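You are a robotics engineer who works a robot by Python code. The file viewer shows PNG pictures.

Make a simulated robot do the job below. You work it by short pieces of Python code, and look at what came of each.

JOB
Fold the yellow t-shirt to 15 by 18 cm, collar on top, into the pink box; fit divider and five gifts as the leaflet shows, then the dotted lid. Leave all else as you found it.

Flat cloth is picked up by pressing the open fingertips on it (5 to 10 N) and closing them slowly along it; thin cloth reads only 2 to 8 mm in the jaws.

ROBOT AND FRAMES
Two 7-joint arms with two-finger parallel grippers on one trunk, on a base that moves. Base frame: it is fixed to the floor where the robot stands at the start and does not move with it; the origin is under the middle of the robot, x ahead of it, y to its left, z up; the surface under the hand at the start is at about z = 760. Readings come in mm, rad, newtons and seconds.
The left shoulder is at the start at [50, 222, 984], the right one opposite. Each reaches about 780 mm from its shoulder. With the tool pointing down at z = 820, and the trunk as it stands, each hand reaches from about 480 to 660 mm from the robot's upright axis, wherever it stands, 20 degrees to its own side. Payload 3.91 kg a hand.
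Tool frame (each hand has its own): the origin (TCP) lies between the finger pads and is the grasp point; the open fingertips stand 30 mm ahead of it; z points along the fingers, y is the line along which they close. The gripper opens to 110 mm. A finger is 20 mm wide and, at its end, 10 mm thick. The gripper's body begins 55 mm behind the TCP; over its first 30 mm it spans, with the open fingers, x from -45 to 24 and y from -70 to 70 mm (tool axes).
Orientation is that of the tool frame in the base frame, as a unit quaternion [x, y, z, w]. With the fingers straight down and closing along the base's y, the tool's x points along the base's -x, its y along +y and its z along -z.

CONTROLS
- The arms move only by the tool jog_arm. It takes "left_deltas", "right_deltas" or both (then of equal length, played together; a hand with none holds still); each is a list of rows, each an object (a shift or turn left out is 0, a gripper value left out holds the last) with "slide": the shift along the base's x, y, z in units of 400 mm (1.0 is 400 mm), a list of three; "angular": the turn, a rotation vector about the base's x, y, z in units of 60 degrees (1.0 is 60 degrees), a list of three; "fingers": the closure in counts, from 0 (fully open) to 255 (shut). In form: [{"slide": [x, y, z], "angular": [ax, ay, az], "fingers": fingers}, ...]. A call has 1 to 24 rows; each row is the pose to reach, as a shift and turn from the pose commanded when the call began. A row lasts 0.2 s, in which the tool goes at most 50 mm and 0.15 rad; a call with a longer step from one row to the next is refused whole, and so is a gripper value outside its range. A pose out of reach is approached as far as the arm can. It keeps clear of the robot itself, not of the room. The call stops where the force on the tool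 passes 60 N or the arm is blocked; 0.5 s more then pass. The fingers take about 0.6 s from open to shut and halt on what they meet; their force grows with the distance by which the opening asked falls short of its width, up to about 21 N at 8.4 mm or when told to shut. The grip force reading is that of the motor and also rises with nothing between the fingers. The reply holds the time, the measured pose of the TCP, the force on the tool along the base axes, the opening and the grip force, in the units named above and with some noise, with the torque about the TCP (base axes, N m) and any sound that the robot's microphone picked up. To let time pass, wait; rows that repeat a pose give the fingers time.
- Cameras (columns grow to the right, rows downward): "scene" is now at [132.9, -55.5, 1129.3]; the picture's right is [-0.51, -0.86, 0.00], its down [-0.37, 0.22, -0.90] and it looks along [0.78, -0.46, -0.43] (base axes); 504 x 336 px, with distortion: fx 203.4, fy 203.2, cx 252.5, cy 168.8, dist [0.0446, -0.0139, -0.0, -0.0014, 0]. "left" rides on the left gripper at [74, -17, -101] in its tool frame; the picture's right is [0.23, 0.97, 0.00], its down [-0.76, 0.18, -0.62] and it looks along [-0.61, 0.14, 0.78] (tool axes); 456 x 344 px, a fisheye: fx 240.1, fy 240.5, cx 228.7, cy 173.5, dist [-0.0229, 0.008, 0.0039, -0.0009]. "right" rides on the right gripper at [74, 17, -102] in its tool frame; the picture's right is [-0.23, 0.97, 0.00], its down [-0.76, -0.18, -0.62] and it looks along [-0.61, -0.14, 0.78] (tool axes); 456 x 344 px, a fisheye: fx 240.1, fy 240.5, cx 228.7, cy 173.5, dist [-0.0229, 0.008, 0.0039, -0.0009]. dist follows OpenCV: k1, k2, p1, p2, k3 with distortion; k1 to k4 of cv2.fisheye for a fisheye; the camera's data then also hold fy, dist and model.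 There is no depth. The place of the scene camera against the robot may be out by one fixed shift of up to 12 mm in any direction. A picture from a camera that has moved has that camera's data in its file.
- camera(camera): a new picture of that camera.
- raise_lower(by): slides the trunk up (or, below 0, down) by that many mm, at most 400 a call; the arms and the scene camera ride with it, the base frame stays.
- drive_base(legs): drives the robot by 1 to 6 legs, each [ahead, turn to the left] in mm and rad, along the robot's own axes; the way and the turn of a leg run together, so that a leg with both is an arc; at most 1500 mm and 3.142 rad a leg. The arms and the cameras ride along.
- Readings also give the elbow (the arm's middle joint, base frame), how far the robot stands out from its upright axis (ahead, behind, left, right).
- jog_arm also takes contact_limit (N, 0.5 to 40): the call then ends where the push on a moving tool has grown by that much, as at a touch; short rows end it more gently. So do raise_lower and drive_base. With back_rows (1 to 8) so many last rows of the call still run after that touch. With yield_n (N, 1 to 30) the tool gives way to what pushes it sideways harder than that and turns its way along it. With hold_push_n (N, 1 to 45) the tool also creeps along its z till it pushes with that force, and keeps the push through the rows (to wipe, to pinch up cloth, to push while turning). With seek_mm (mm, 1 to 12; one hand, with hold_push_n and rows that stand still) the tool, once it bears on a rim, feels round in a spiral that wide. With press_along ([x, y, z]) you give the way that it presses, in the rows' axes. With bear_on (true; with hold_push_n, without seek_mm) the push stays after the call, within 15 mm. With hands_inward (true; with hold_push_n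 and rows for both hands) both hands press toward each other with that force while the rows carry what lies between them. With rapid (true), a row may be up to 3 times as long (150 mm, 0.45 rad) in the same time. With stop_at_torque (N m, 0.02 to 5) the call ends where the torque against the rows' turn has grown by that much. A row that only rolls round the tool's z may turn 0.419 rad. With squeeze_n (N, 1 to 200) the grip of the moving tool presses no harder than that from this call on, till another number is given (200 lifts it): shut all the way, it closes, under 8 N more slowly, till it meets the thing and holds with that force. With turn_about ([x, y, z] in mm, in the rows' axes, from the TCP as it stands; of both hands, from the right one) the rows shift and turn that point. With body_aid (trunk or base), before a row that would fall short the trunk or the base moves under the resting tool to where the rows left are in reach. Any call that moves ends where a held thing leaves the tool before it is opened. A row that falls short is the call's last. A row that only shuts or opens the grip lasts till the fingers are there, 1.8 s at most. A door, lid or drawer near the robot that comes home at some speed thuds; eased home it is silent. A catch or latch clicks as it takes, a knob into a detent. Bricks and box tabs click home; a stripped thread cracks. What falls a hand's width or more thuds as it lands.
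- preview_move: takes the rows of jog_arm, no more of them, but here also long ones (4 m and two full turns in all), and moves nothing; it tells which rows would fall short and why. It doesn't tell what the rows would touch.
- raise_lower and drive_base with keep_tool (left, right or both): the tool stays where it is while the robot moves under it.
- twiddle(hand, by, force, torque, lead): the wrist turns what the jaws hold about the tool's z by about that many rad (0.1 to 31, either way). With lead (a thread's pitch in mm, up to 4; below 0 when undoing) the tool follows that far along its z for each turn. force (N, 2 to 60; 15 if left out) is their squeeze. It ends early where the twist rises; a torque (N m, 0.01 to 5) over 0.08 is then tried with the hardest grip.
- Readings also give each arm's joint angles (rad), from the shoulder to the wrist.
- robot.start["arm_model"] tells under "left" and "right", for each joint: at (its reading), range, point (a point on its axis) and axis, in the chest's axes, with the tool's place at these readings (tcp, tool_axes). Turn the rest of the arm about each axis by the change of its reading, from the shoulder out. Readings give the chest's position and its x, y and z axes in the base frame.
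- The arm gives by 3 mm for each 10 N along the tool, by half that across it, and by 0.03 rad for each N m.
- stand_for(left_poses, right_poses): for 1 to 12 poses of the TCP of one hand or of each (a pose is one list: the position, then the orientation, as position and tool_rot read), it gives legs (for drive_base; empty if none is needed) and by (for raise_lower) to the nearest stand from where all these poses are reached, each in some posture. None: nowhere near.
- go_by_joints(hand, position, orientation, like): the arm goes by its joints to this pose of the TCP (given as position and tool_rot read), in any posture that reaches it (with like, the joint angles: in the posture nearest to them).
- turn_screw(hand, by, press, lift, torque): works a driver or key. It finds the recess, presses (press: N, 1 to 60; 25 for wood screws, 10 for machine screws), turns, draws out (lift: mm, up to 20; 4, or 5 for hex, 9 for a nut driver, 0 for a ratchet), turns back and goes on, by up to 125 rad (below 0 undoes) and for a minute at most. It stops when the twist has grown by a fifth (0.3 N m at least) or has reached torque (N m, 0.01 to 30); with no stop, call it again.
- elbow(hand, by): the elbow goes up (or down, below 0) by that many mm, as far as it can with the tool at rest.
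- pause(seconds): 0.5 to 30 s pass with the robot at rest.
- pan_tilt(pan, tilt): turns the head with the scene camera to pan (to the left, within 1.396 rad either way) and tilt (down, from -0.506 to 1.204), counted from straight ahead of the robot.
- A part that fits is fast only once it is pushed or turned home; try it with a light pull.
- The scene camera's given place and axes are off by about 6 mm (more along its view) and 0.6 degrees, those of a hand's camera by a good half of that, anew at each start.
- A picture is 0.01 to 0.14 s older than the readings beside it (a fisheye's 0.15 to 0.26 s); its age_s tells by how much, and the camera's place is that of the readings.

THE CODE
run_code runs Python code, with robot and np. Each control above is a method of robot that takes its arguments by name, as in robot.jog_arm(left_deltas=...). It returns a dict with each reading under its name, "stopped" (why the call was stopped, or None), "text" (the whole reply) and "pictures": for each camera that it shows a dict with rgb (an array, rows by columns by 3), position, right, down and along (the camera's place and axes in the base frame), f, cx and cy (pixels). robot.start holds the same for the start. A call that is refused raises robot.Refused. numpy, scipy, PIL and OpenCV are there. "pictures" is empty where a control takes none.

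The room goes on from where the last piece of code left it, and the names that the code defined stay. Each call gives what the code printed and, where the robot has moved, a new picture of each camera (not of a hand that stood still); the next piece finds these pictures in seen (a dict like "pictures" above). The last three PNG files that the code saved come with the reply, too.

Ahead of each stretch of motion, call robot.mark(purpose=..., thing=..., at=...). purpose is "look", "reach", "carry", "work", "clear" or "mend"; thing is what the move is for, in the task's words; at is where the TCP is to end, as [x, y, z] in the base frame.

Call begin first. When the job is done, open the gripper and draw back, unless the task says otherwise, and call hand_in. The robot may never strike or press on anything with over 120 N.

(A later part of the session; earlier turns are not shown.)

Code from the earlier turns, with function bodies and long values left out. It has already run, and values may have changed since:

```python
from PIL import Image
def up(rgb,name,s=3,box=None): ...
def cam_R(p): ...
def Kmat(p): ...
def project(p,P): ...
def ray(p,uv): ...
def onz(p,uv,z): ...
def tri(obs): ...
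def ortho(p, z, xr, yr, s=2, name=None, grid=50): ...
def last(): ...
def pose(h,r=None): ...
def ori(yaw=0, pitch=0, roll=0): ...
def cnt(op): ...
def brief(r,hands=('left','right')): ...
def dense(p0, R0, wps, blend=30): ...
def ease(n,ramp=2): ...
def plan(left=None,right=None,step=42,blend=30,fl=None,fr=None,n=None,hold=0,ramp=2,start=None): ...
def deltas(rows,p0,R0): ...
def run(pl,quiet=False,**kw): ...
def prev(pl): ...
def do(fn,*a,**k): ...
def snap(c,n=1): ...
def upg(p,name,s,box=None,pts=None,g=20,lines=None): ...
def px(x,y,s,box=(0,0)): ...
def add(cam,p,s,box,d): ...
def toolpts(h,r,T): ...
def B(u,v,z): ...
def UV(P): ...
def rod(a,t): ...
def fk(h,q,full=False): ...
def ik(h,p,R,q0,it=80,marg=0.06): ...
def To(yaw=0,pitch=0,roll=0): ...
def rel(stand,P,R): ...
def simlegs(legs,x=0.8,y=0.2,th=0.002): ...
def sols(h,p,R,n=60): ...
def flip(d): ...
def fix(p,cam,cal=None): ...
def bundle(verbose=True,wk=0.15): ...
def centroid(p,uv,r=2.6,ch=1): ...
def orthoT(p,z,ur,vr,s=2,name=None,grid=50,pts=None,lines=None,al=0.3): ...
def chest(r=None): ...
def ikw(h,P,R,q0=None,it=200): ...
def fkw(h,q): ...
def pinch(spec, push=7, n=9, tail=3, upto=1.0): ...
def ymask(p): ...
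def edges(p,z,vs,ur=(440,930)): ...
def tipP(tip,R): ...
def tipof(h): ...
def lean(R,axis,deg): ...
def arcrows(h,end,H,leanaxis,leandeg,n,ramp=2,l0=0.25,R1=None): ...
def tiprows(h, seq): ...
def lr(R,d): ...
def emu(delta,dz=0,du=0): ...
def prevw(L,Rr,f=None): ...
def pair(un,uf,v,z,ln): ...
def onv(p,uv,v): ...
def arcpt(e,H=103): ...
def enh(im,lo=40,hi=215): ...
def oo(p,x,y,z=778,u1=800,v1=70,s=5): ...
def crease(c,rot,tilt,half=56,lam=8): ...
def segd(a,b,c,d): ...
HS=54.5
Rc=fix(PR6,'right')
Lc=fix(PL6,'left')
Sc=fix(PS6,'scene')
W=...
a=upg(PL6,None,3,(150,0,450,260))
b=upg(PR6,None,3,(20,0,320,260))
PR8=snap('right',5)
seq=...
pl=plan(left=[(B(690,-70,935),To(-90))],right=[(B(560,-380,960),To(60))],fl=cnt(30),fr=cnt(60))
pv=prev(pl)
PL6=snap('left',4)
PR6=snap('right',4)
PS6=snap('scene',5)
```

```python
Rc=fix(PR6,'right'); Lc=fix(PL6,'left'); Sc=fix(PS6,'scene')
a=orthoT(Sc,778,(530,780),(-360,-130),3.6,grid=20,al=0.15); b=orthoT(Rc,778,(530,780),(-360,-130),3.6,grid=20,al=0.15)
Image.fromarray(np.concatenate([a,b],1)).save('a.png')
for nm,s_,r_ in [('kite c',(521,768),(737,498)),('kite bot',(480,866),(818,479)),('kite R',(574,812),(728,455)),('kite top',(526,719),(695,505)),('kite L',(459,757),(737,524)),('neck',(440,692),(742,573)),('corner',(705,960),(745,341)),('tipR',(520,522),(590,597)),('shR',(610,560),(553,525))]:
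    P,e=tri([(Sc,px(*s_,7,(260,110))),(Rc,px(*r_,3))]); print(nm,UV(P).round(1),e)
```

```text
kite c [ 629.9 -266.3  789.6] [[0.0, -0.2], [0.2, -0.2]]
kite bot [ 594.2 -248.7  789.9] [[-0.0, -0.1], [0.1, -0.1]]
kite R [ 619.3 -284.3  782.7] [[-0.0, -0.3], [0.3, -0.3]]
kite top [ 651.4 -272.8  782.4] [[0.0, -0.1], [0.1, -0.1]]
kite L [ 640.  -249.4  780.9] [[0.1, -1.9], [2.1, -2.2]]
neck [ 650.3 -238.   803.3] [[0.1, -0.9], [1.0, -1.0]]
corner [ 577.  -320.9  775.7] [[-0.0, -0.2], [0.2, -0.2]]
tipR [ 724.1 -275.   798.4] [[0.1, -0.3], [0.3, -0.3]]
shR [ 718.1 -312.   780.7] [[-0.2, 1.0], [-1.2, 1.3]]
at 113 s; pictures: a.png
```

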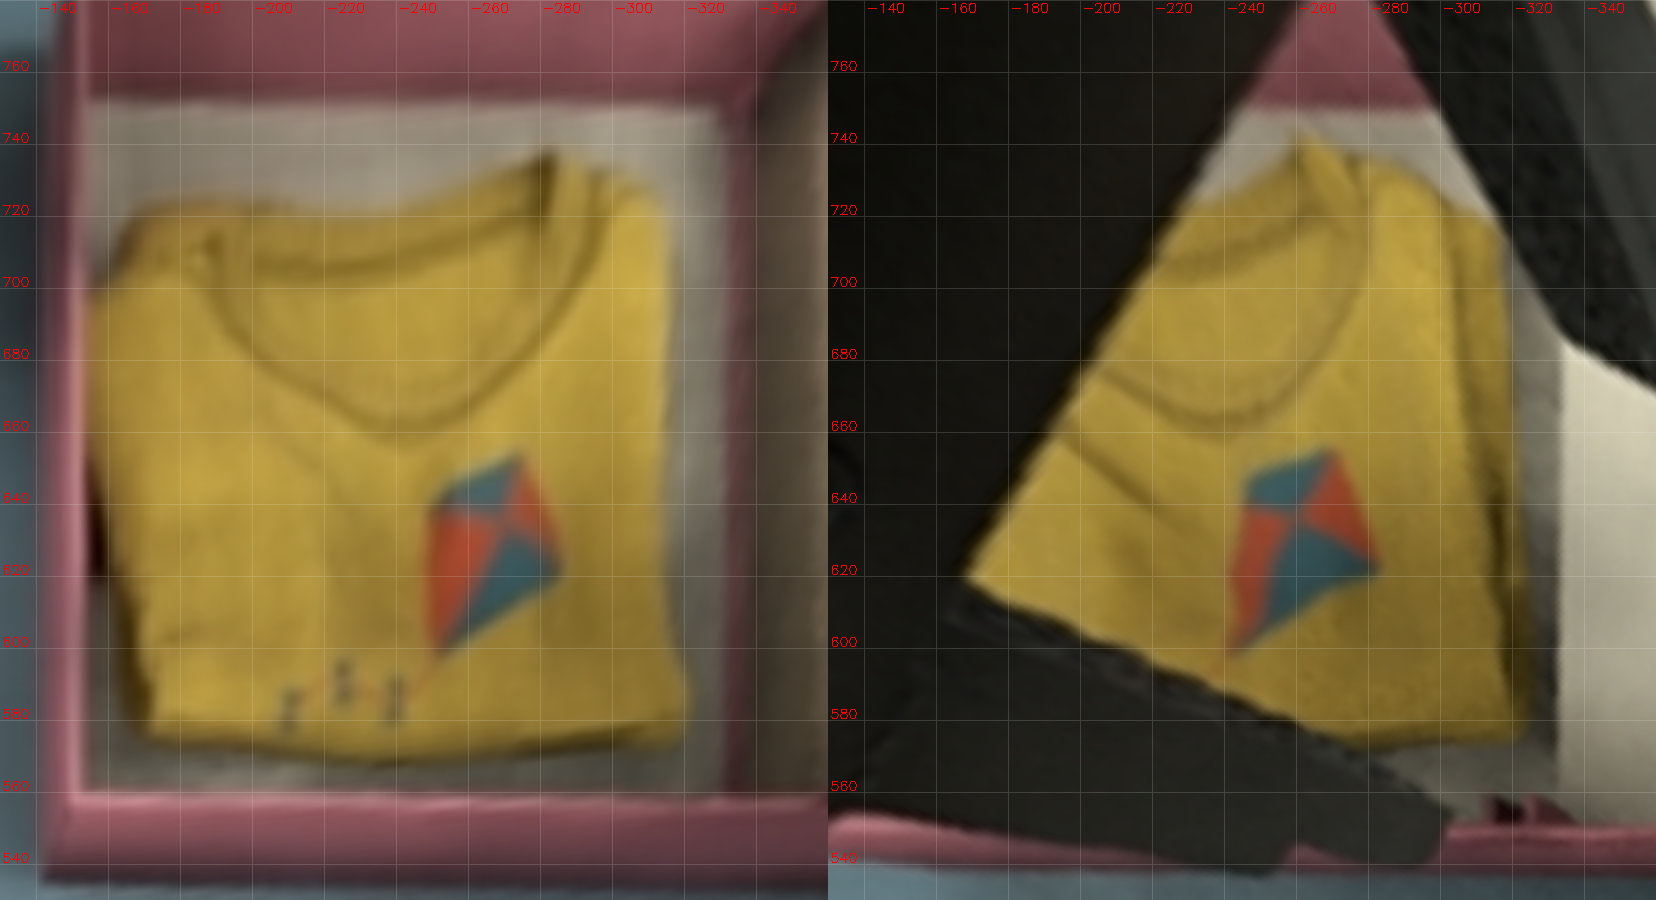

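```python
PRg=PR6; PLd=PL6; PSa=PS6
robot.mark(purpose='reach',thing='yellow t-shirt: collar, to square the packet',at=B(705,-238,905).tolist())
pl=plan(left=[(B(705,-238,915),To(-180))],fl=255)
pv=prev(pl); assert 'every row' in pv['text']
r=run(pl)
PL6=snap('left',6); upg(PL6,'l.png',4,(80,0,400,240))
Lc=fix(PL6,'left'); print(UV(Lc['position']))
orthoT(Lc,772,(530,780),(-360,-130),4,'a.png',grid=20,al=0.15)
```

```text
15 rows; every row is in reach
t 116.9 stopped: None
left [634.6, -388.9, 914.6] z [-0.003, 0.008, -1.0] y [-0.217, -0.976, -0.008] F [0.0, 0.7, -0.5] op 0.0 g 16.4 q [1.499, -0.169, -1.693, 1.175, 1.552, -1.45, -1.78] el [618.0, -105.0, 1142.0]
  | left joints allow a turn about the tool's z of: [1.222, -4.712]
base [251.9, -178.5, -0.229] chest [253.4, -175.6, 1165.4]
[ 784.37 -220.95 1020.28]
at 117 s; pictures: scene, left, l.png, a.png
```

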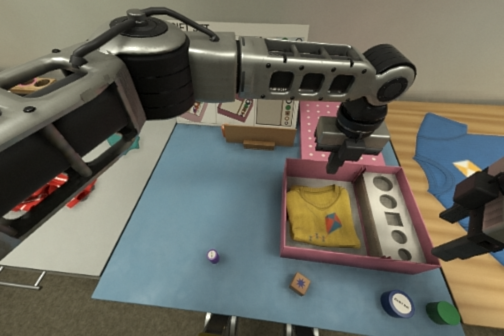

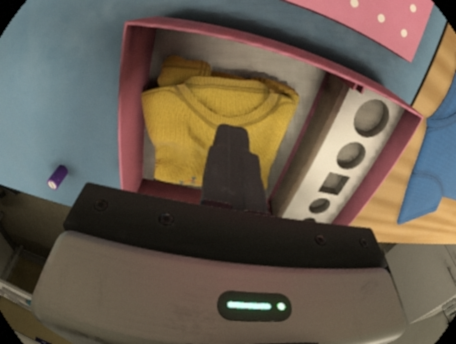

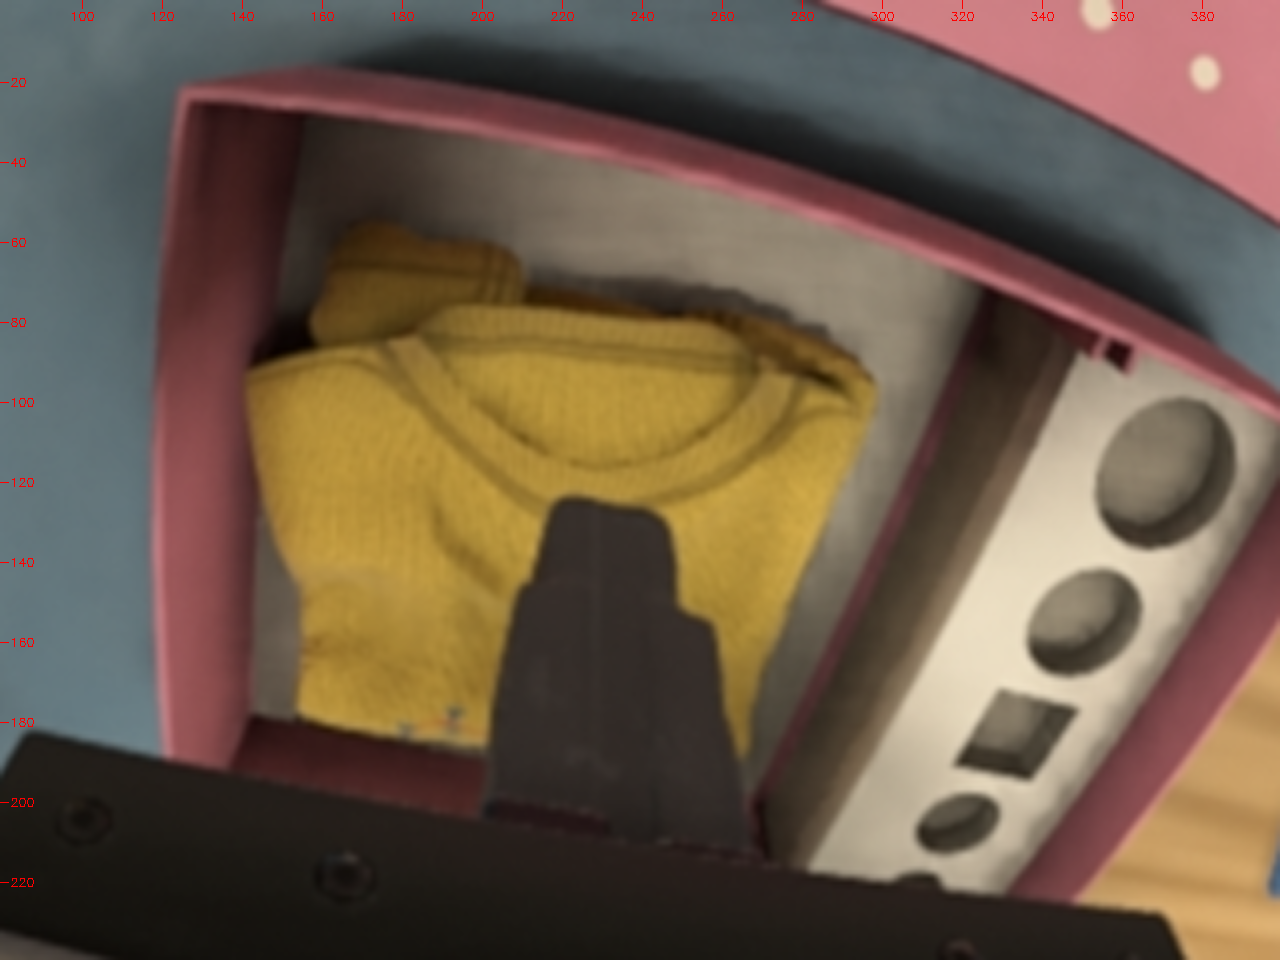

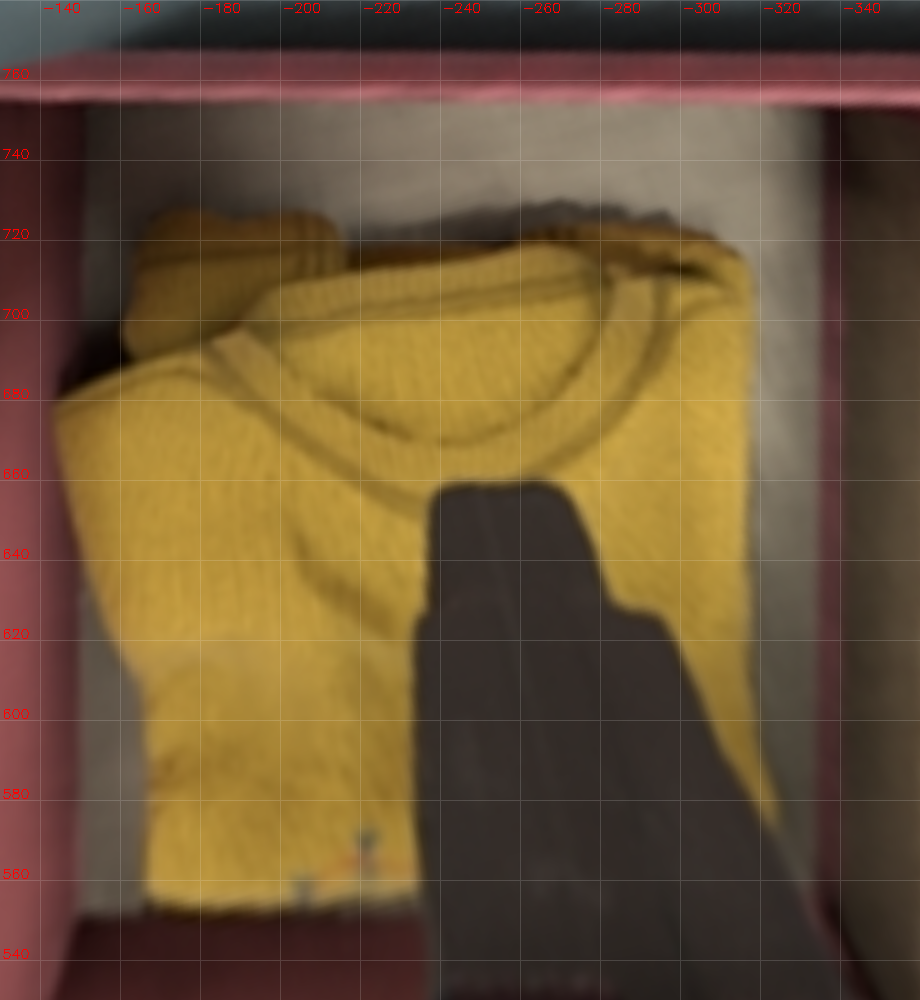

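```python
PR6=snap('right',10); PS6=snap('scene',12)
Image.fromarray(enh(upg(PR6,None,11,(175,100,300,210)),20,190)).save('r.png')
Image.fromarray(enh(upg(PS6,None,15,(280,178,370,256)),20,215)).save('s.png')
Image.fromarray(enh(upg(PL6,None,8,(130,45,310,195)),10,200)).save('l.png')
Lc=fix(PL6,'left'); Sc=fix(PS6,'scene')
def ol(x,y): return (Lc,project(Lc,B(780-y/4,-130-x/4,772))[0])
def os_(x,y): return (Sc,project(Sc,B(780-y/3.6,-130-x/3.6,778))[0])
for nm,l_,s_ in [('bow L',(304,888),(291,708)),('bow M',(367,858),(344,682)),('neck',(450,443),(410,400)),('hem L',(170,212),(150,207)),('crease L',(148,905),(152,735)),('tipL',(230,333),(215,240)),('tipR',(615,268),(555,160))]:
    P,e=tri([ol(*l_),os_(*s_)]); print(nm,UV(P).round(1),e)
```

```text
bow L [ 578.  -207.2  793.9] [[-0.1, -0.0], [0.0, 0.0]]
bow M [ 584.9 -221.5  794. ] [[-0.1, -0.1], [0.1, 0.0]]
neck [ 670.4 -243.4  775.3] [[1.0, 0.5], [-0.5, -0.1]]
hem L [ 726.8 -172.5  771.3] [[0.1, 0.1], [-0.1, -0.0]]
crease L [ 571.6 -170.7  791. ] [[-0.3, -0.2], [0.2, 0.1]]
tipL [ 704.3 -188.6  792. ] [[-1.4, -0.7], [0.6, 0.2]]
tipR [ 721.2 -276.2  800.1] [[-0.4, -0.2], [0.2, 0.0]]
at 117 s; pictures: r.png, s.png, l.png
```

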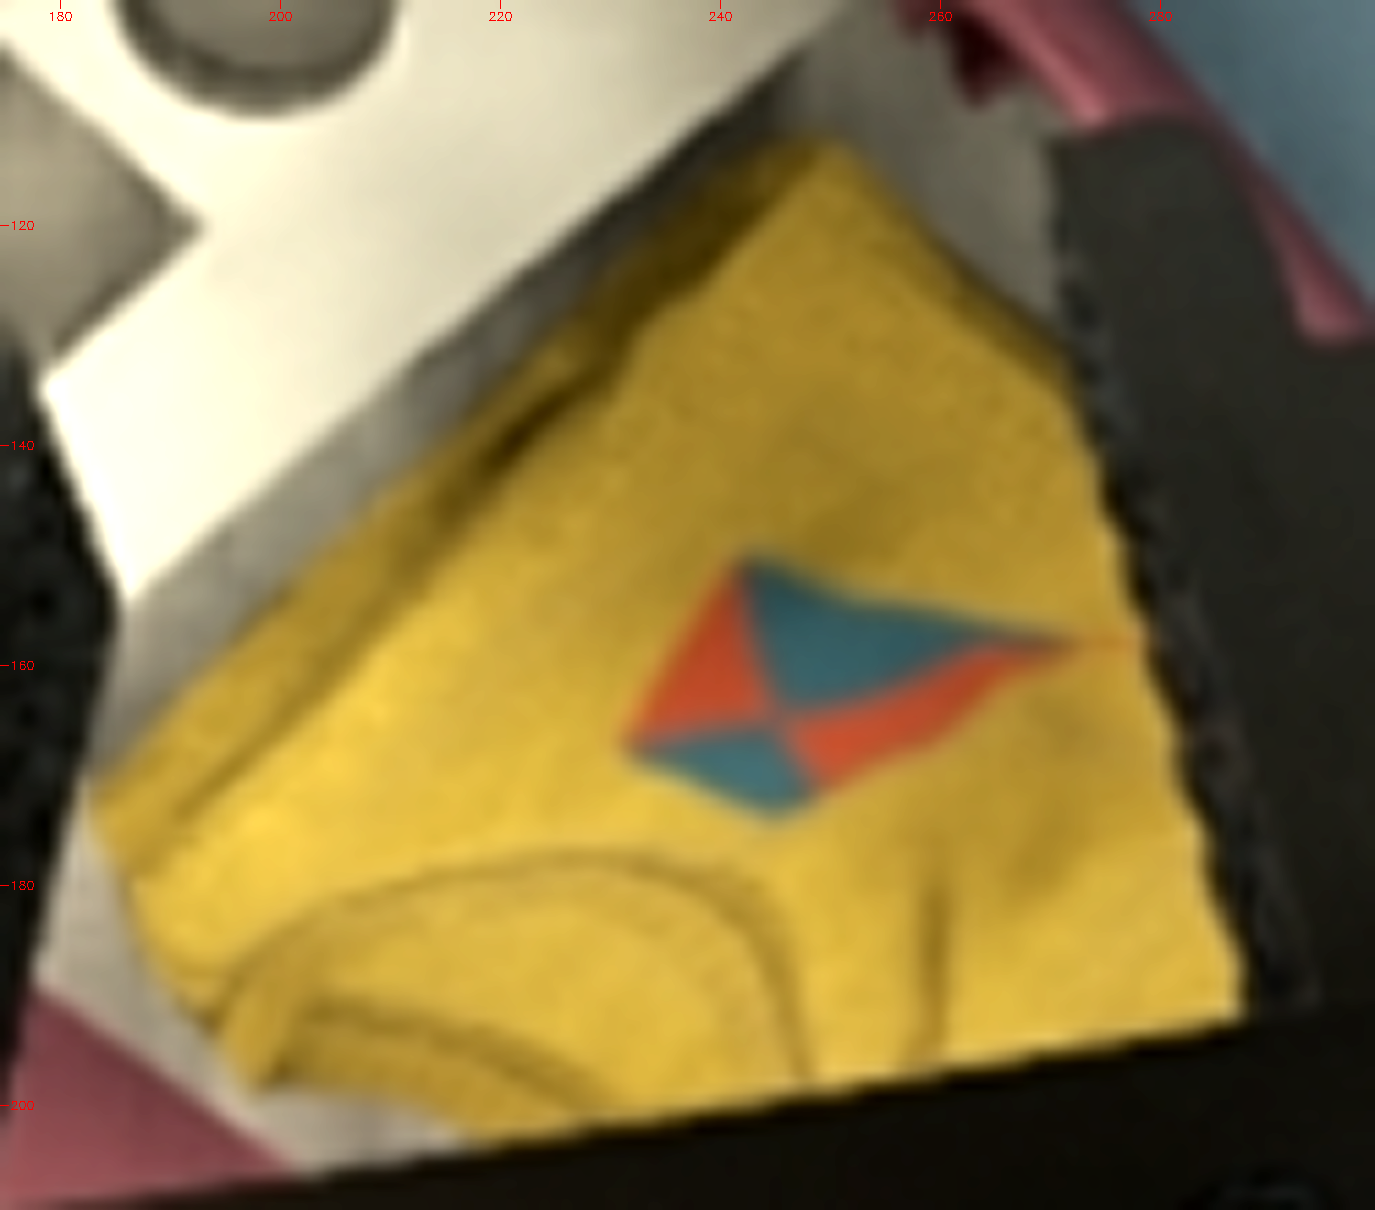

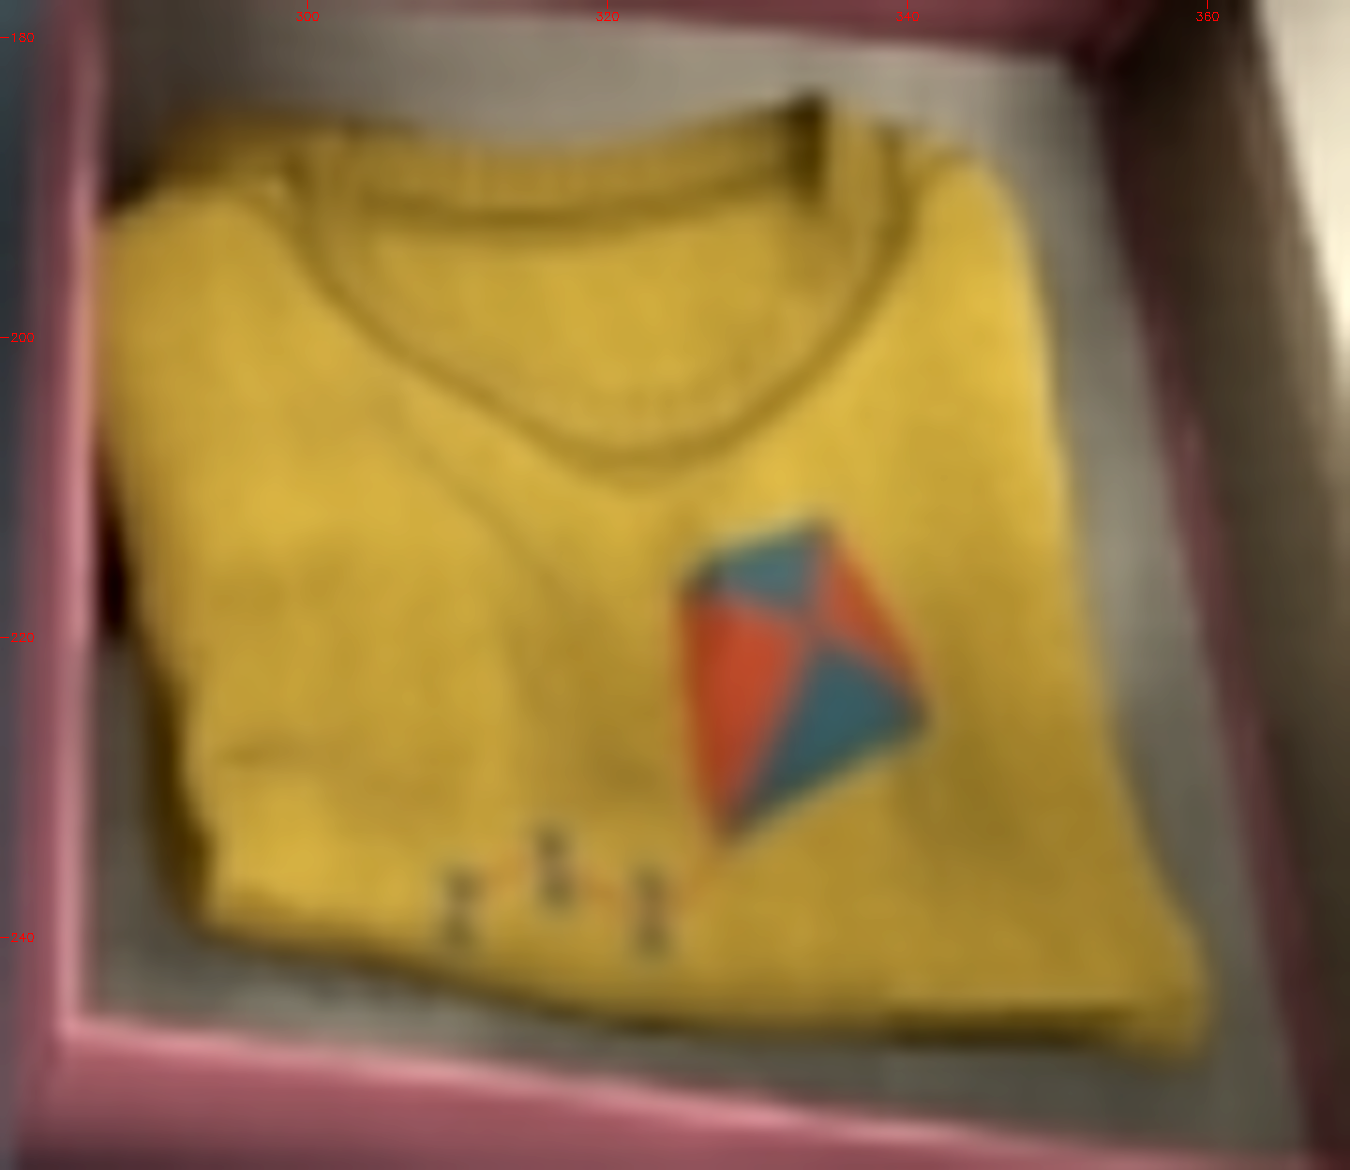

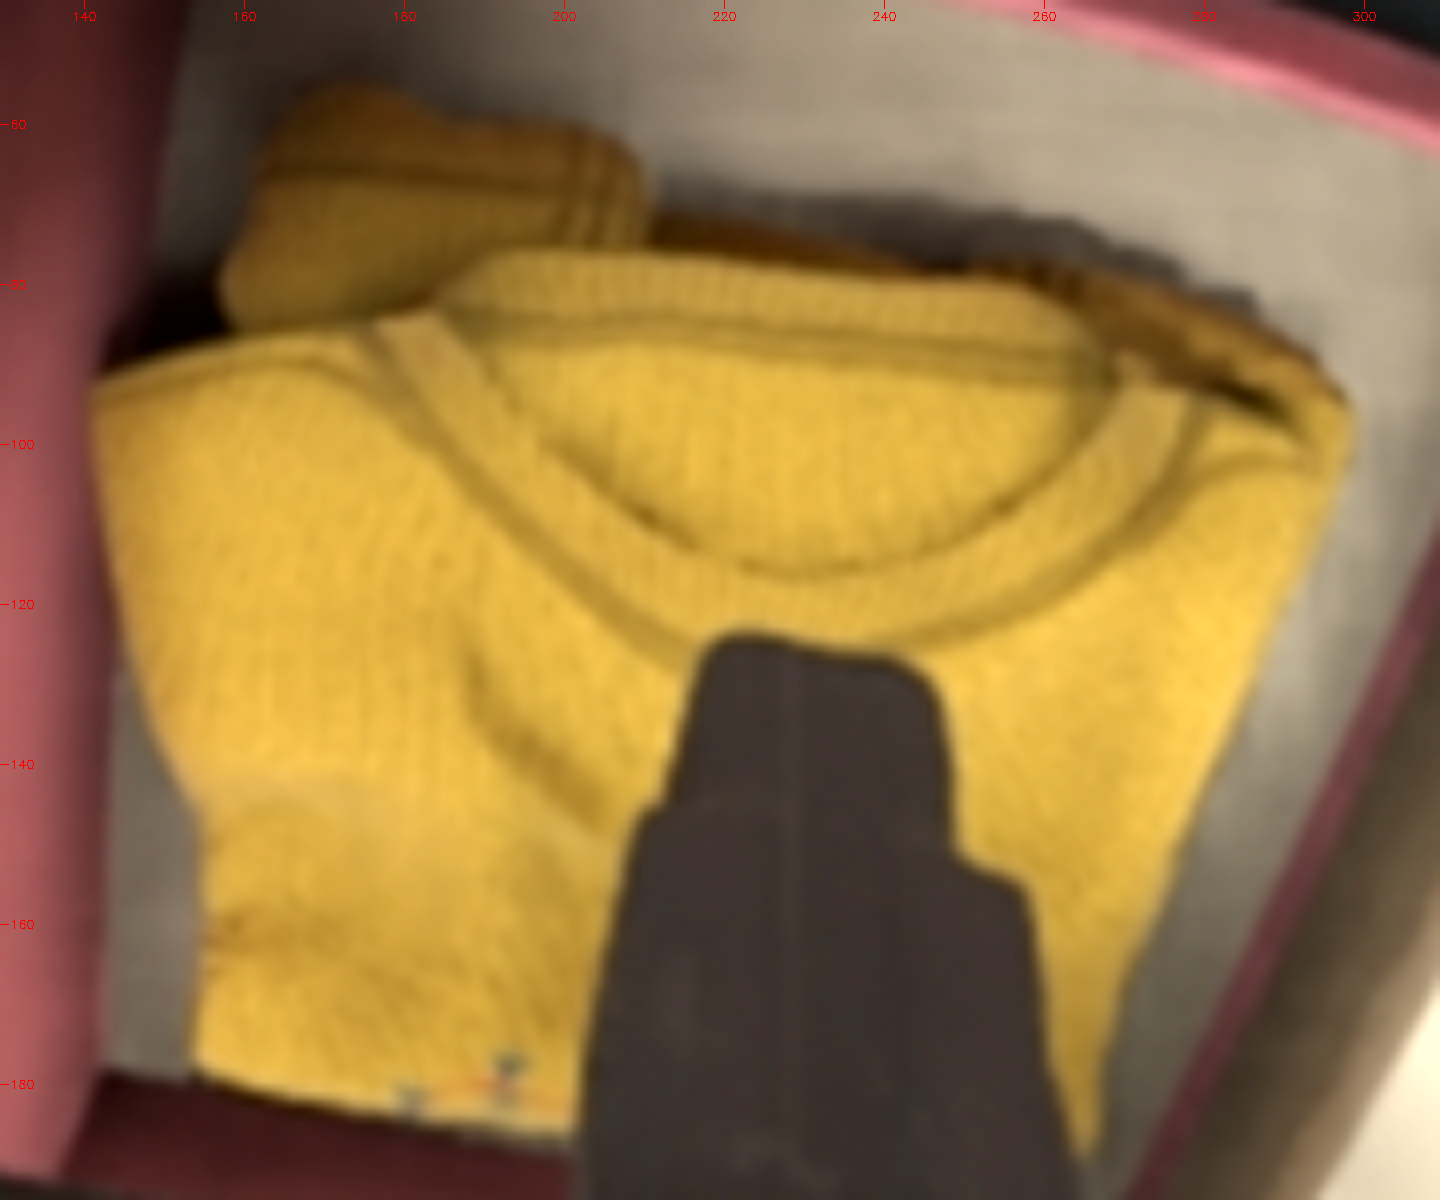

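```python
R8=fix(PR8,'right'); print(UV(R8['position']))
Image.fromarray(enh(upg(PR8,None,9,(80,75,240,215)),20,215)).save('r.png')
for z in (765,775,785): print(z,UV(onz(R8,[(96,120),(96,128),(96,140),(104,173),(150,100),(200,90)],z)).round())
```

```text
[ 569.38 -388.51  925.2 ]
765 [[ 727. -309.  765.]
 [ 733. -300.  765.]
 [ 743. -286.  765.]
 [ 765. -239.  765.]
 [ 663. -313.  765.]
 [ 620. -312.  765.]]
775 [[ 718. -314.  775.]
 [ 723. -306.  775.]
 [ 732. -293.  775.]
 [ 753. -249.  775.]
 [ 658. -318.  775.]
 [ 617. -317.  775.]]
785 [[ 708. -319.  785.]
 [ 713. -311.  785.]
 [ 721. -299.  785.]
 [ 740. -258.  785.]
 [ 652. -323.  785.]
 [ 614. -322.  785.]]
at 117 s; pictures: r.png
```

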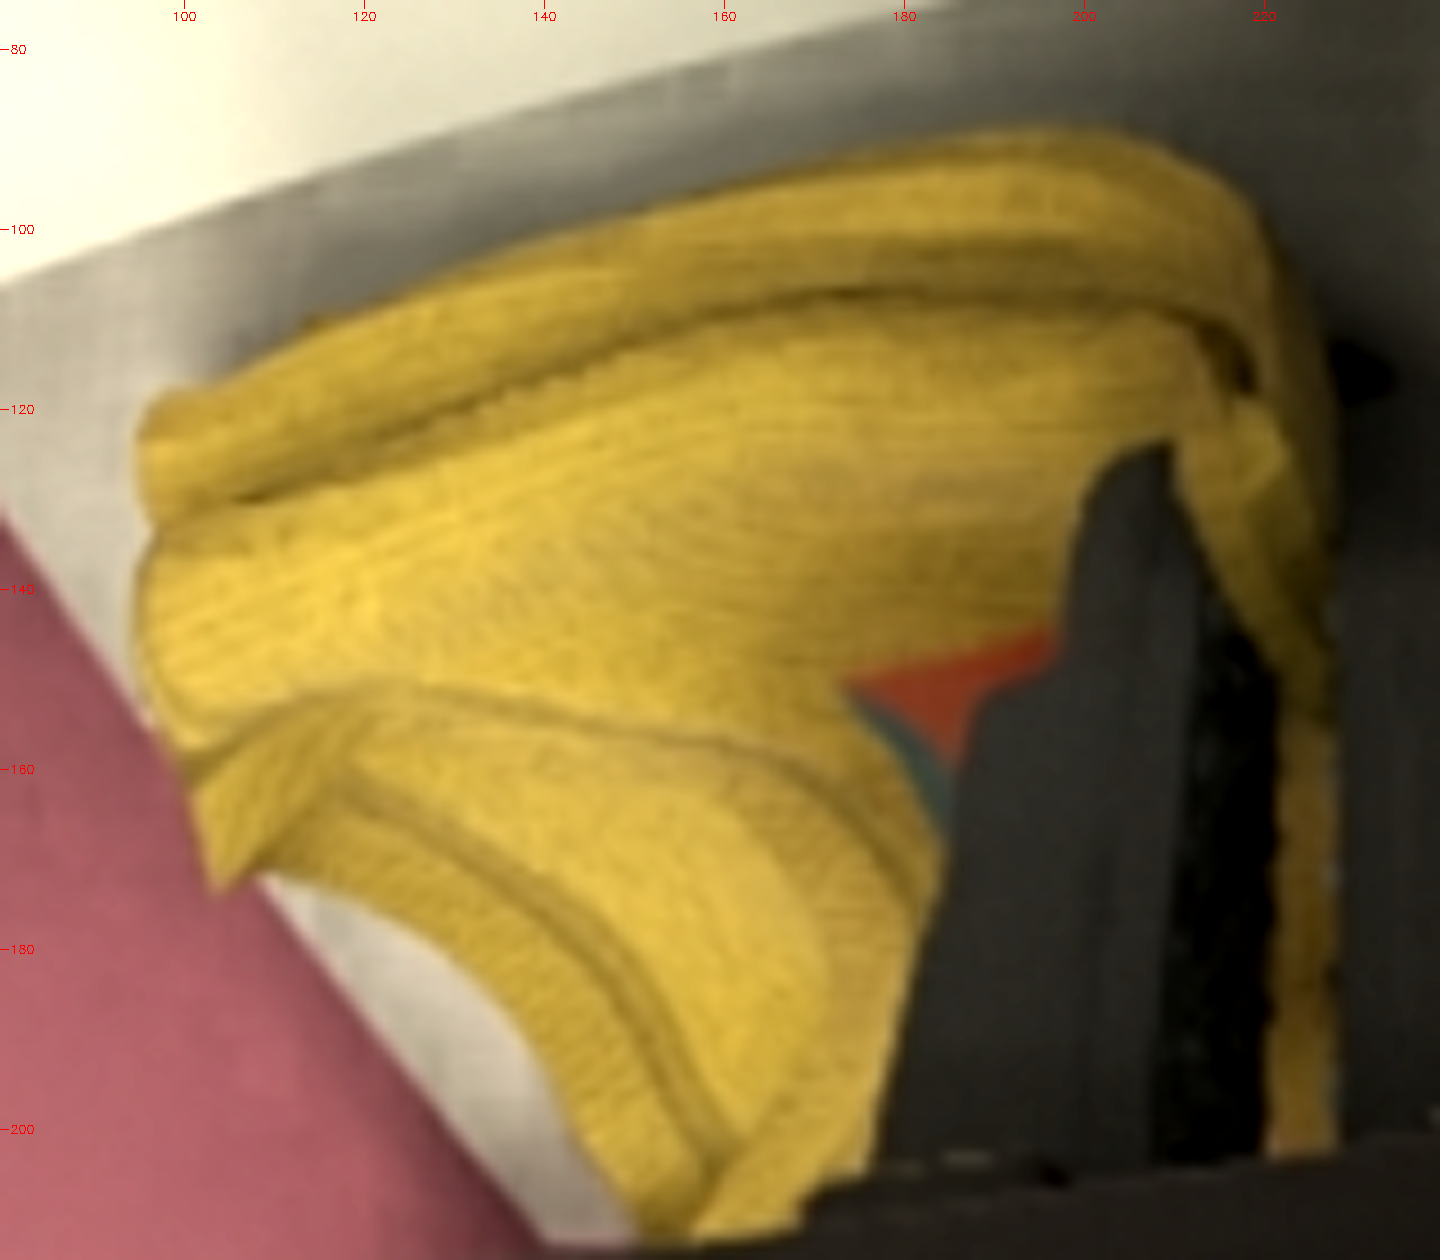

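```python
robot.mark(purpose='mend',thing='yellow t-shirt: unroll the tucked hem',at=B(600,-243,805).tolist())
pl=plan(left=[(B(755,-225,915),To(-180))],right=[(B(596,-255,890),To(5)),(B(600,-243,870),To(0)),(B(600,-243,812),To(0))],fr=cnt(88),blend=20)
pv=prev(pl); assert 'every row' in pv['text']
r=run(pl); PL9=snap('left',4)
r=run(plan(right=[(B(600,-243,808),To(0))],n=1,hold=4),hold_push_n=3.5); print(UV(tipof('right')))
PL6=snap('left',4); Image.fromarray(enh(upg(PL6,None,5,(100,40,350,230)),10,200)).save('l.png')
PR6=snap('right',3); upg(PR6,'r.png',3)
```

```text
12 rows; every row is in reach
t 119.7 stopped: None
left [686.5, -386.7, 915.2] z [-0.004, -0.004, -1.0] y [-0.223, -0.975, 0.004] F [0.2, -1.0, 0.3] op 0.0 g 16.5 q [1.504, -0.187, -1.698, 0.967, 1.587, -1.438, -1.979] el [616.0, -109.0, 1143.0]
right [530.6, -370.7, 811.2] z [-0.004, 0.0, -1.0] y [0.223, 0.975, -0.0] F [0.4, 1.9, 0.8] op 87.9 g 0.0 q [0.983, 0.728, -1.532, 2.101, 1.018, -1.491, 1.382] el [401.0, -626.0, 1035.0]
  | left joints allow a turn about the tool's z of: [0.873, -4.887]
  | right joints allow a turn about the tool's z of: [2.094, -4.712]
base [251.9, -178.5, -0.229] chest [253.4, -175.5, 1164.8]
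t 121.2 stopped: None
right [530.4, -370.8, 807.5] z [0.008, 0.001, -1.0] y [0.223, 0.975, 0.003] F [1.6, 1.9, 0.6] op 87.9 g 0.0 q [0.974, 0.73, -1.536, 2.101, 0.997, -1.48, 1.384] el [399.0, -626.0, 1033.0]
  | right joints allow a turn about the tool's z of: [2.094, -4.712]
base [251.9, -178.5, -0.229] chest [253.3, -175.5, 1164.8]
[ 599.81 -243.47  777.5 ]
at 121 s; pictures: scene, right, left, l.png, r.png
```

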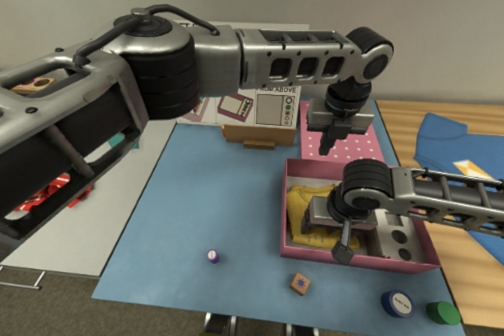

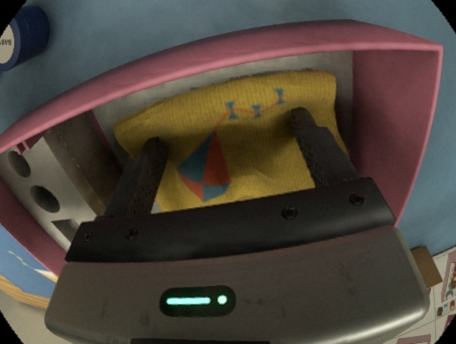

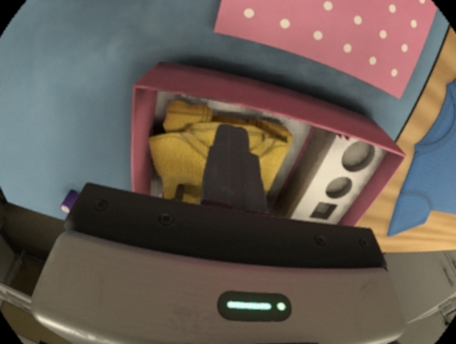

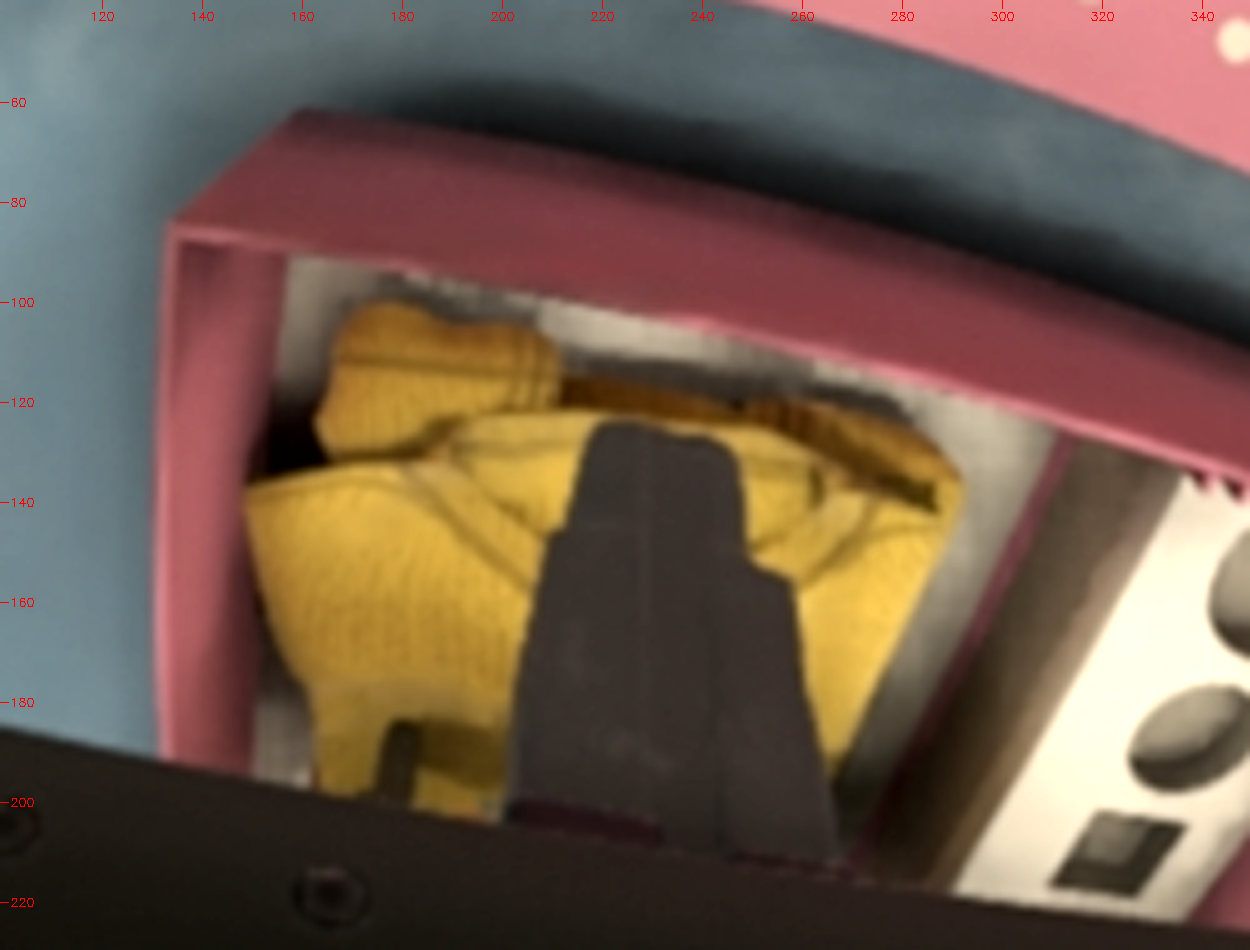

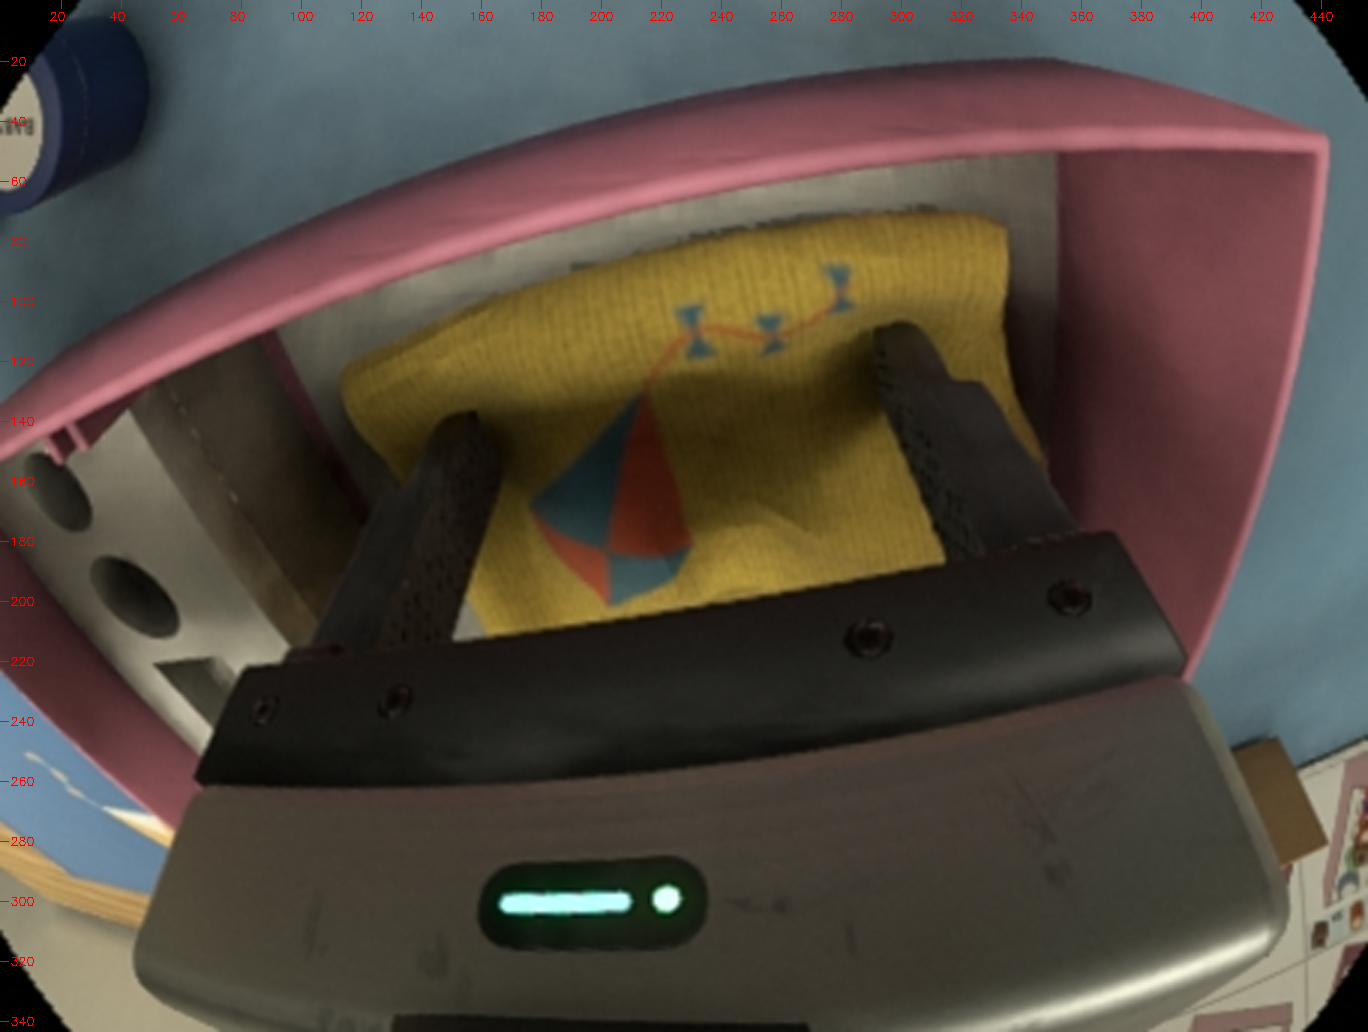

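```python
r=run({'right':tiprows('right',[(0,0,-2,None),(0,0,-4,None),(0,0,-4,None),(0,0,-4,None)])},quiet=True); print(r['right_ft_force'],UV(tipof('right')))
r=run({'right':tiprows('right',[(-3*i,0,0,None) for i in range(1,8)])}); print(UV(tipof('right')))
PL6=snap('left',4); Image.fromarray(enh(upg(PL6,None,5,(100,40,350,230)),10,200)).save('l.png')
PR6=snap('right',3); upg(PR6,'r.png',3)
```

```text
[1.3, 0.0, 3.4] [ 599.63 -243.1   774.1 ]
t 123.8 stopped: None
right [510.6, -365.8, 804.1] z [0.01, 0.001, -1.0] y [0.221, 0.975, 0.003] F [3.7, 0.7, 1.9] op 87.9 g 0.0 q [0.942, 0.744, -1.555, 2.161, 0.949, -1.487, 1.433] el [392.0, -628.0, 1028.0]
  | right joints allow a turn about the tool's z of: [2.094, -4.887]
base [251.9, -178.5, -0.229] chest [253.3, -175.5, 1164.8]
[ 579.46 -242.99  774.1 ]
at 124 s; pictures: scene, right, l.png, r.png
```

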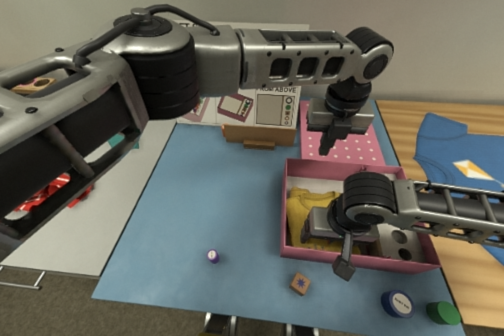

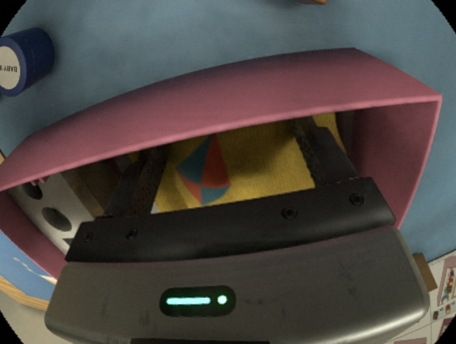

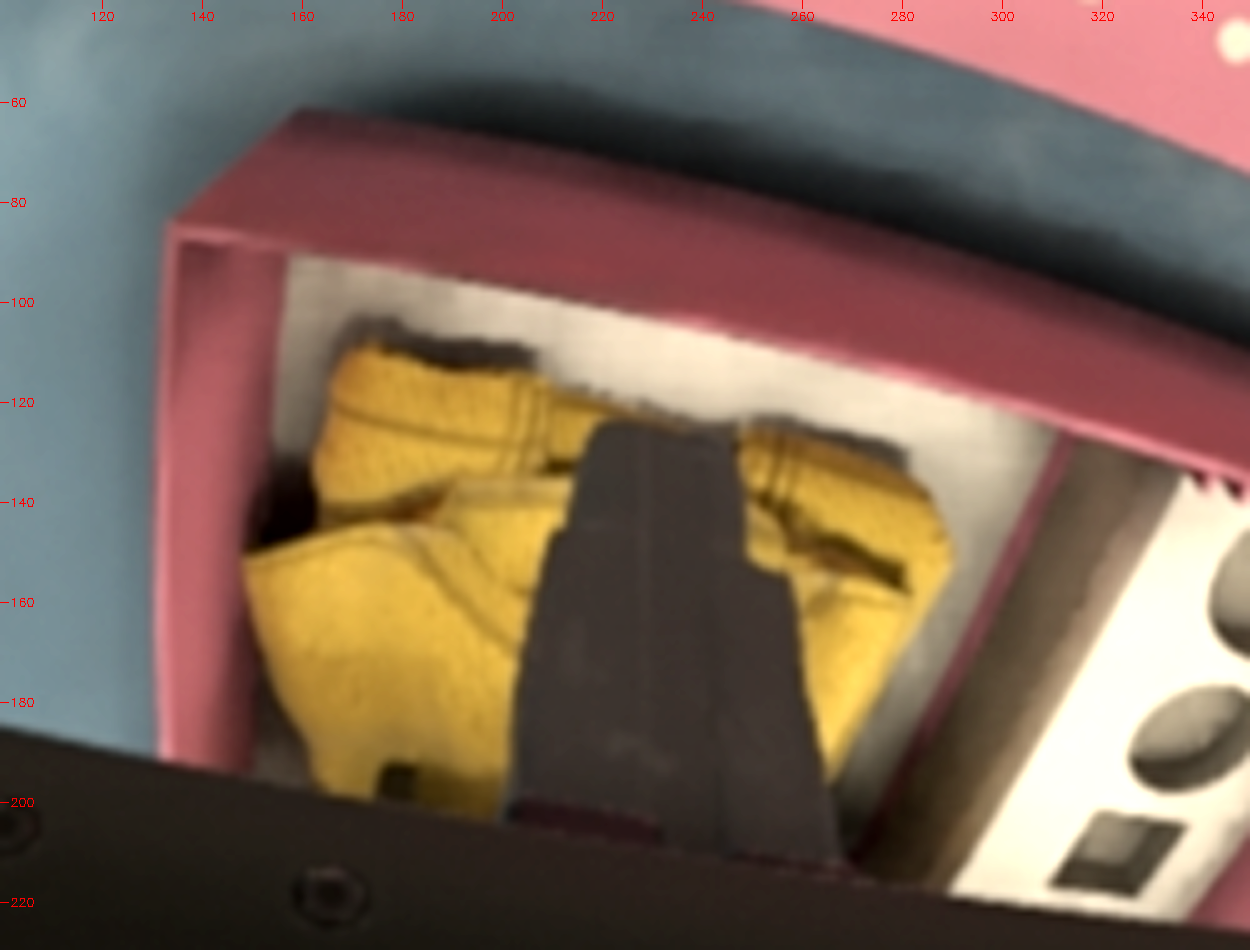

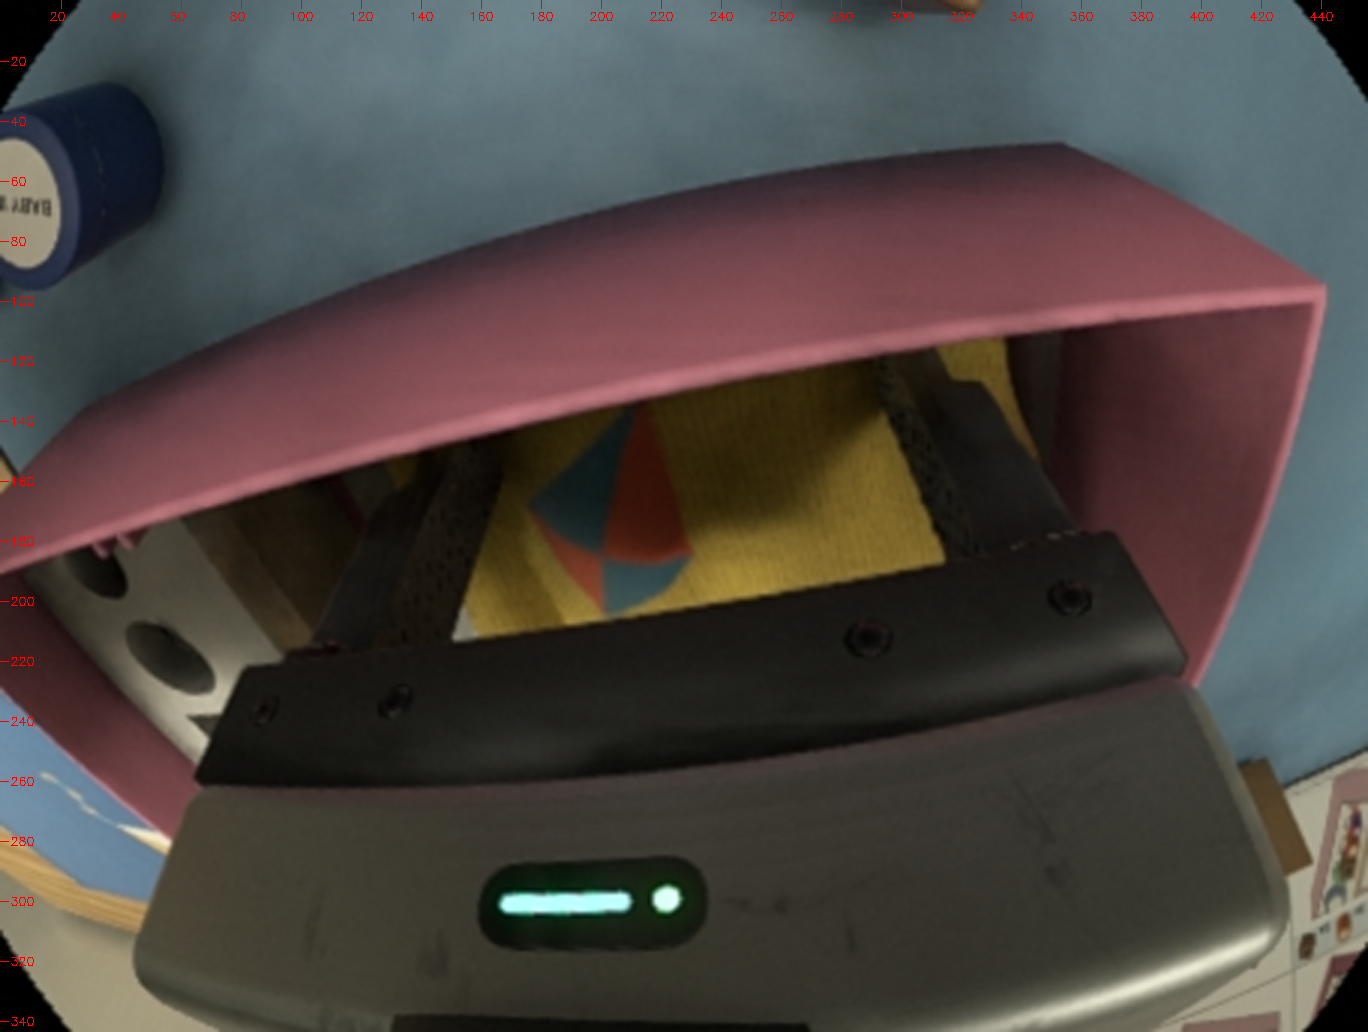

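```python
robot.mark(purpose='clear',thing='yellow t-shirt',at=B(560,-380,950).tolist())
pl=plan(right=[(B(580,-243,890),To(0)),(B(560,-380,950),To(30))],fr=[(0.3,cnt(60))],blend=25)
pv=prev(pl); assert 'every row' in pv['text']
r=run(pl)
PL6=snap('left',6); PR6=snap('right',6); PS6=snap('scene',6)
Lc=fix(PL6,'left'); Sc=fix(PS6,'scene'); Rc=fix(PR6,'right')
a=orthoT(Sc,778,(530,780),(-360,-130),3.6,grid=20,al=0.15); b=orthoT(Lc,772,(530,780),(-360,-130),3.6,grid=20,al=0.15)
Image.fromarray(enh(np.concatenate([a,b],1),10,215)).save('a.png')
upg(PR6,'r.png',5,(120,20,380,230))
```

```text
9 rows; every row is in reach
t 126.0 stopped: None
right [460.9, -495.2, 949.4] z [-0.002, -0.002, -1.0] y [-0.299, 0.954, -0.002] F [1.2, 0.5, 2.0] op 60.1 g 0.1 q [1.19, 1.368, -1.29, 2.471, 1.45, -1.574, 0.559] el [259.0, -701.0, 1141.0]
  | right joints allow a turn about the tool's z of: [2.443, -3.491]
base [251.9, -178.4, -0.229] chest [253.1, -175.6, 1165.5]
at 126 s; pictures: scene, right, a.png, r.png
```

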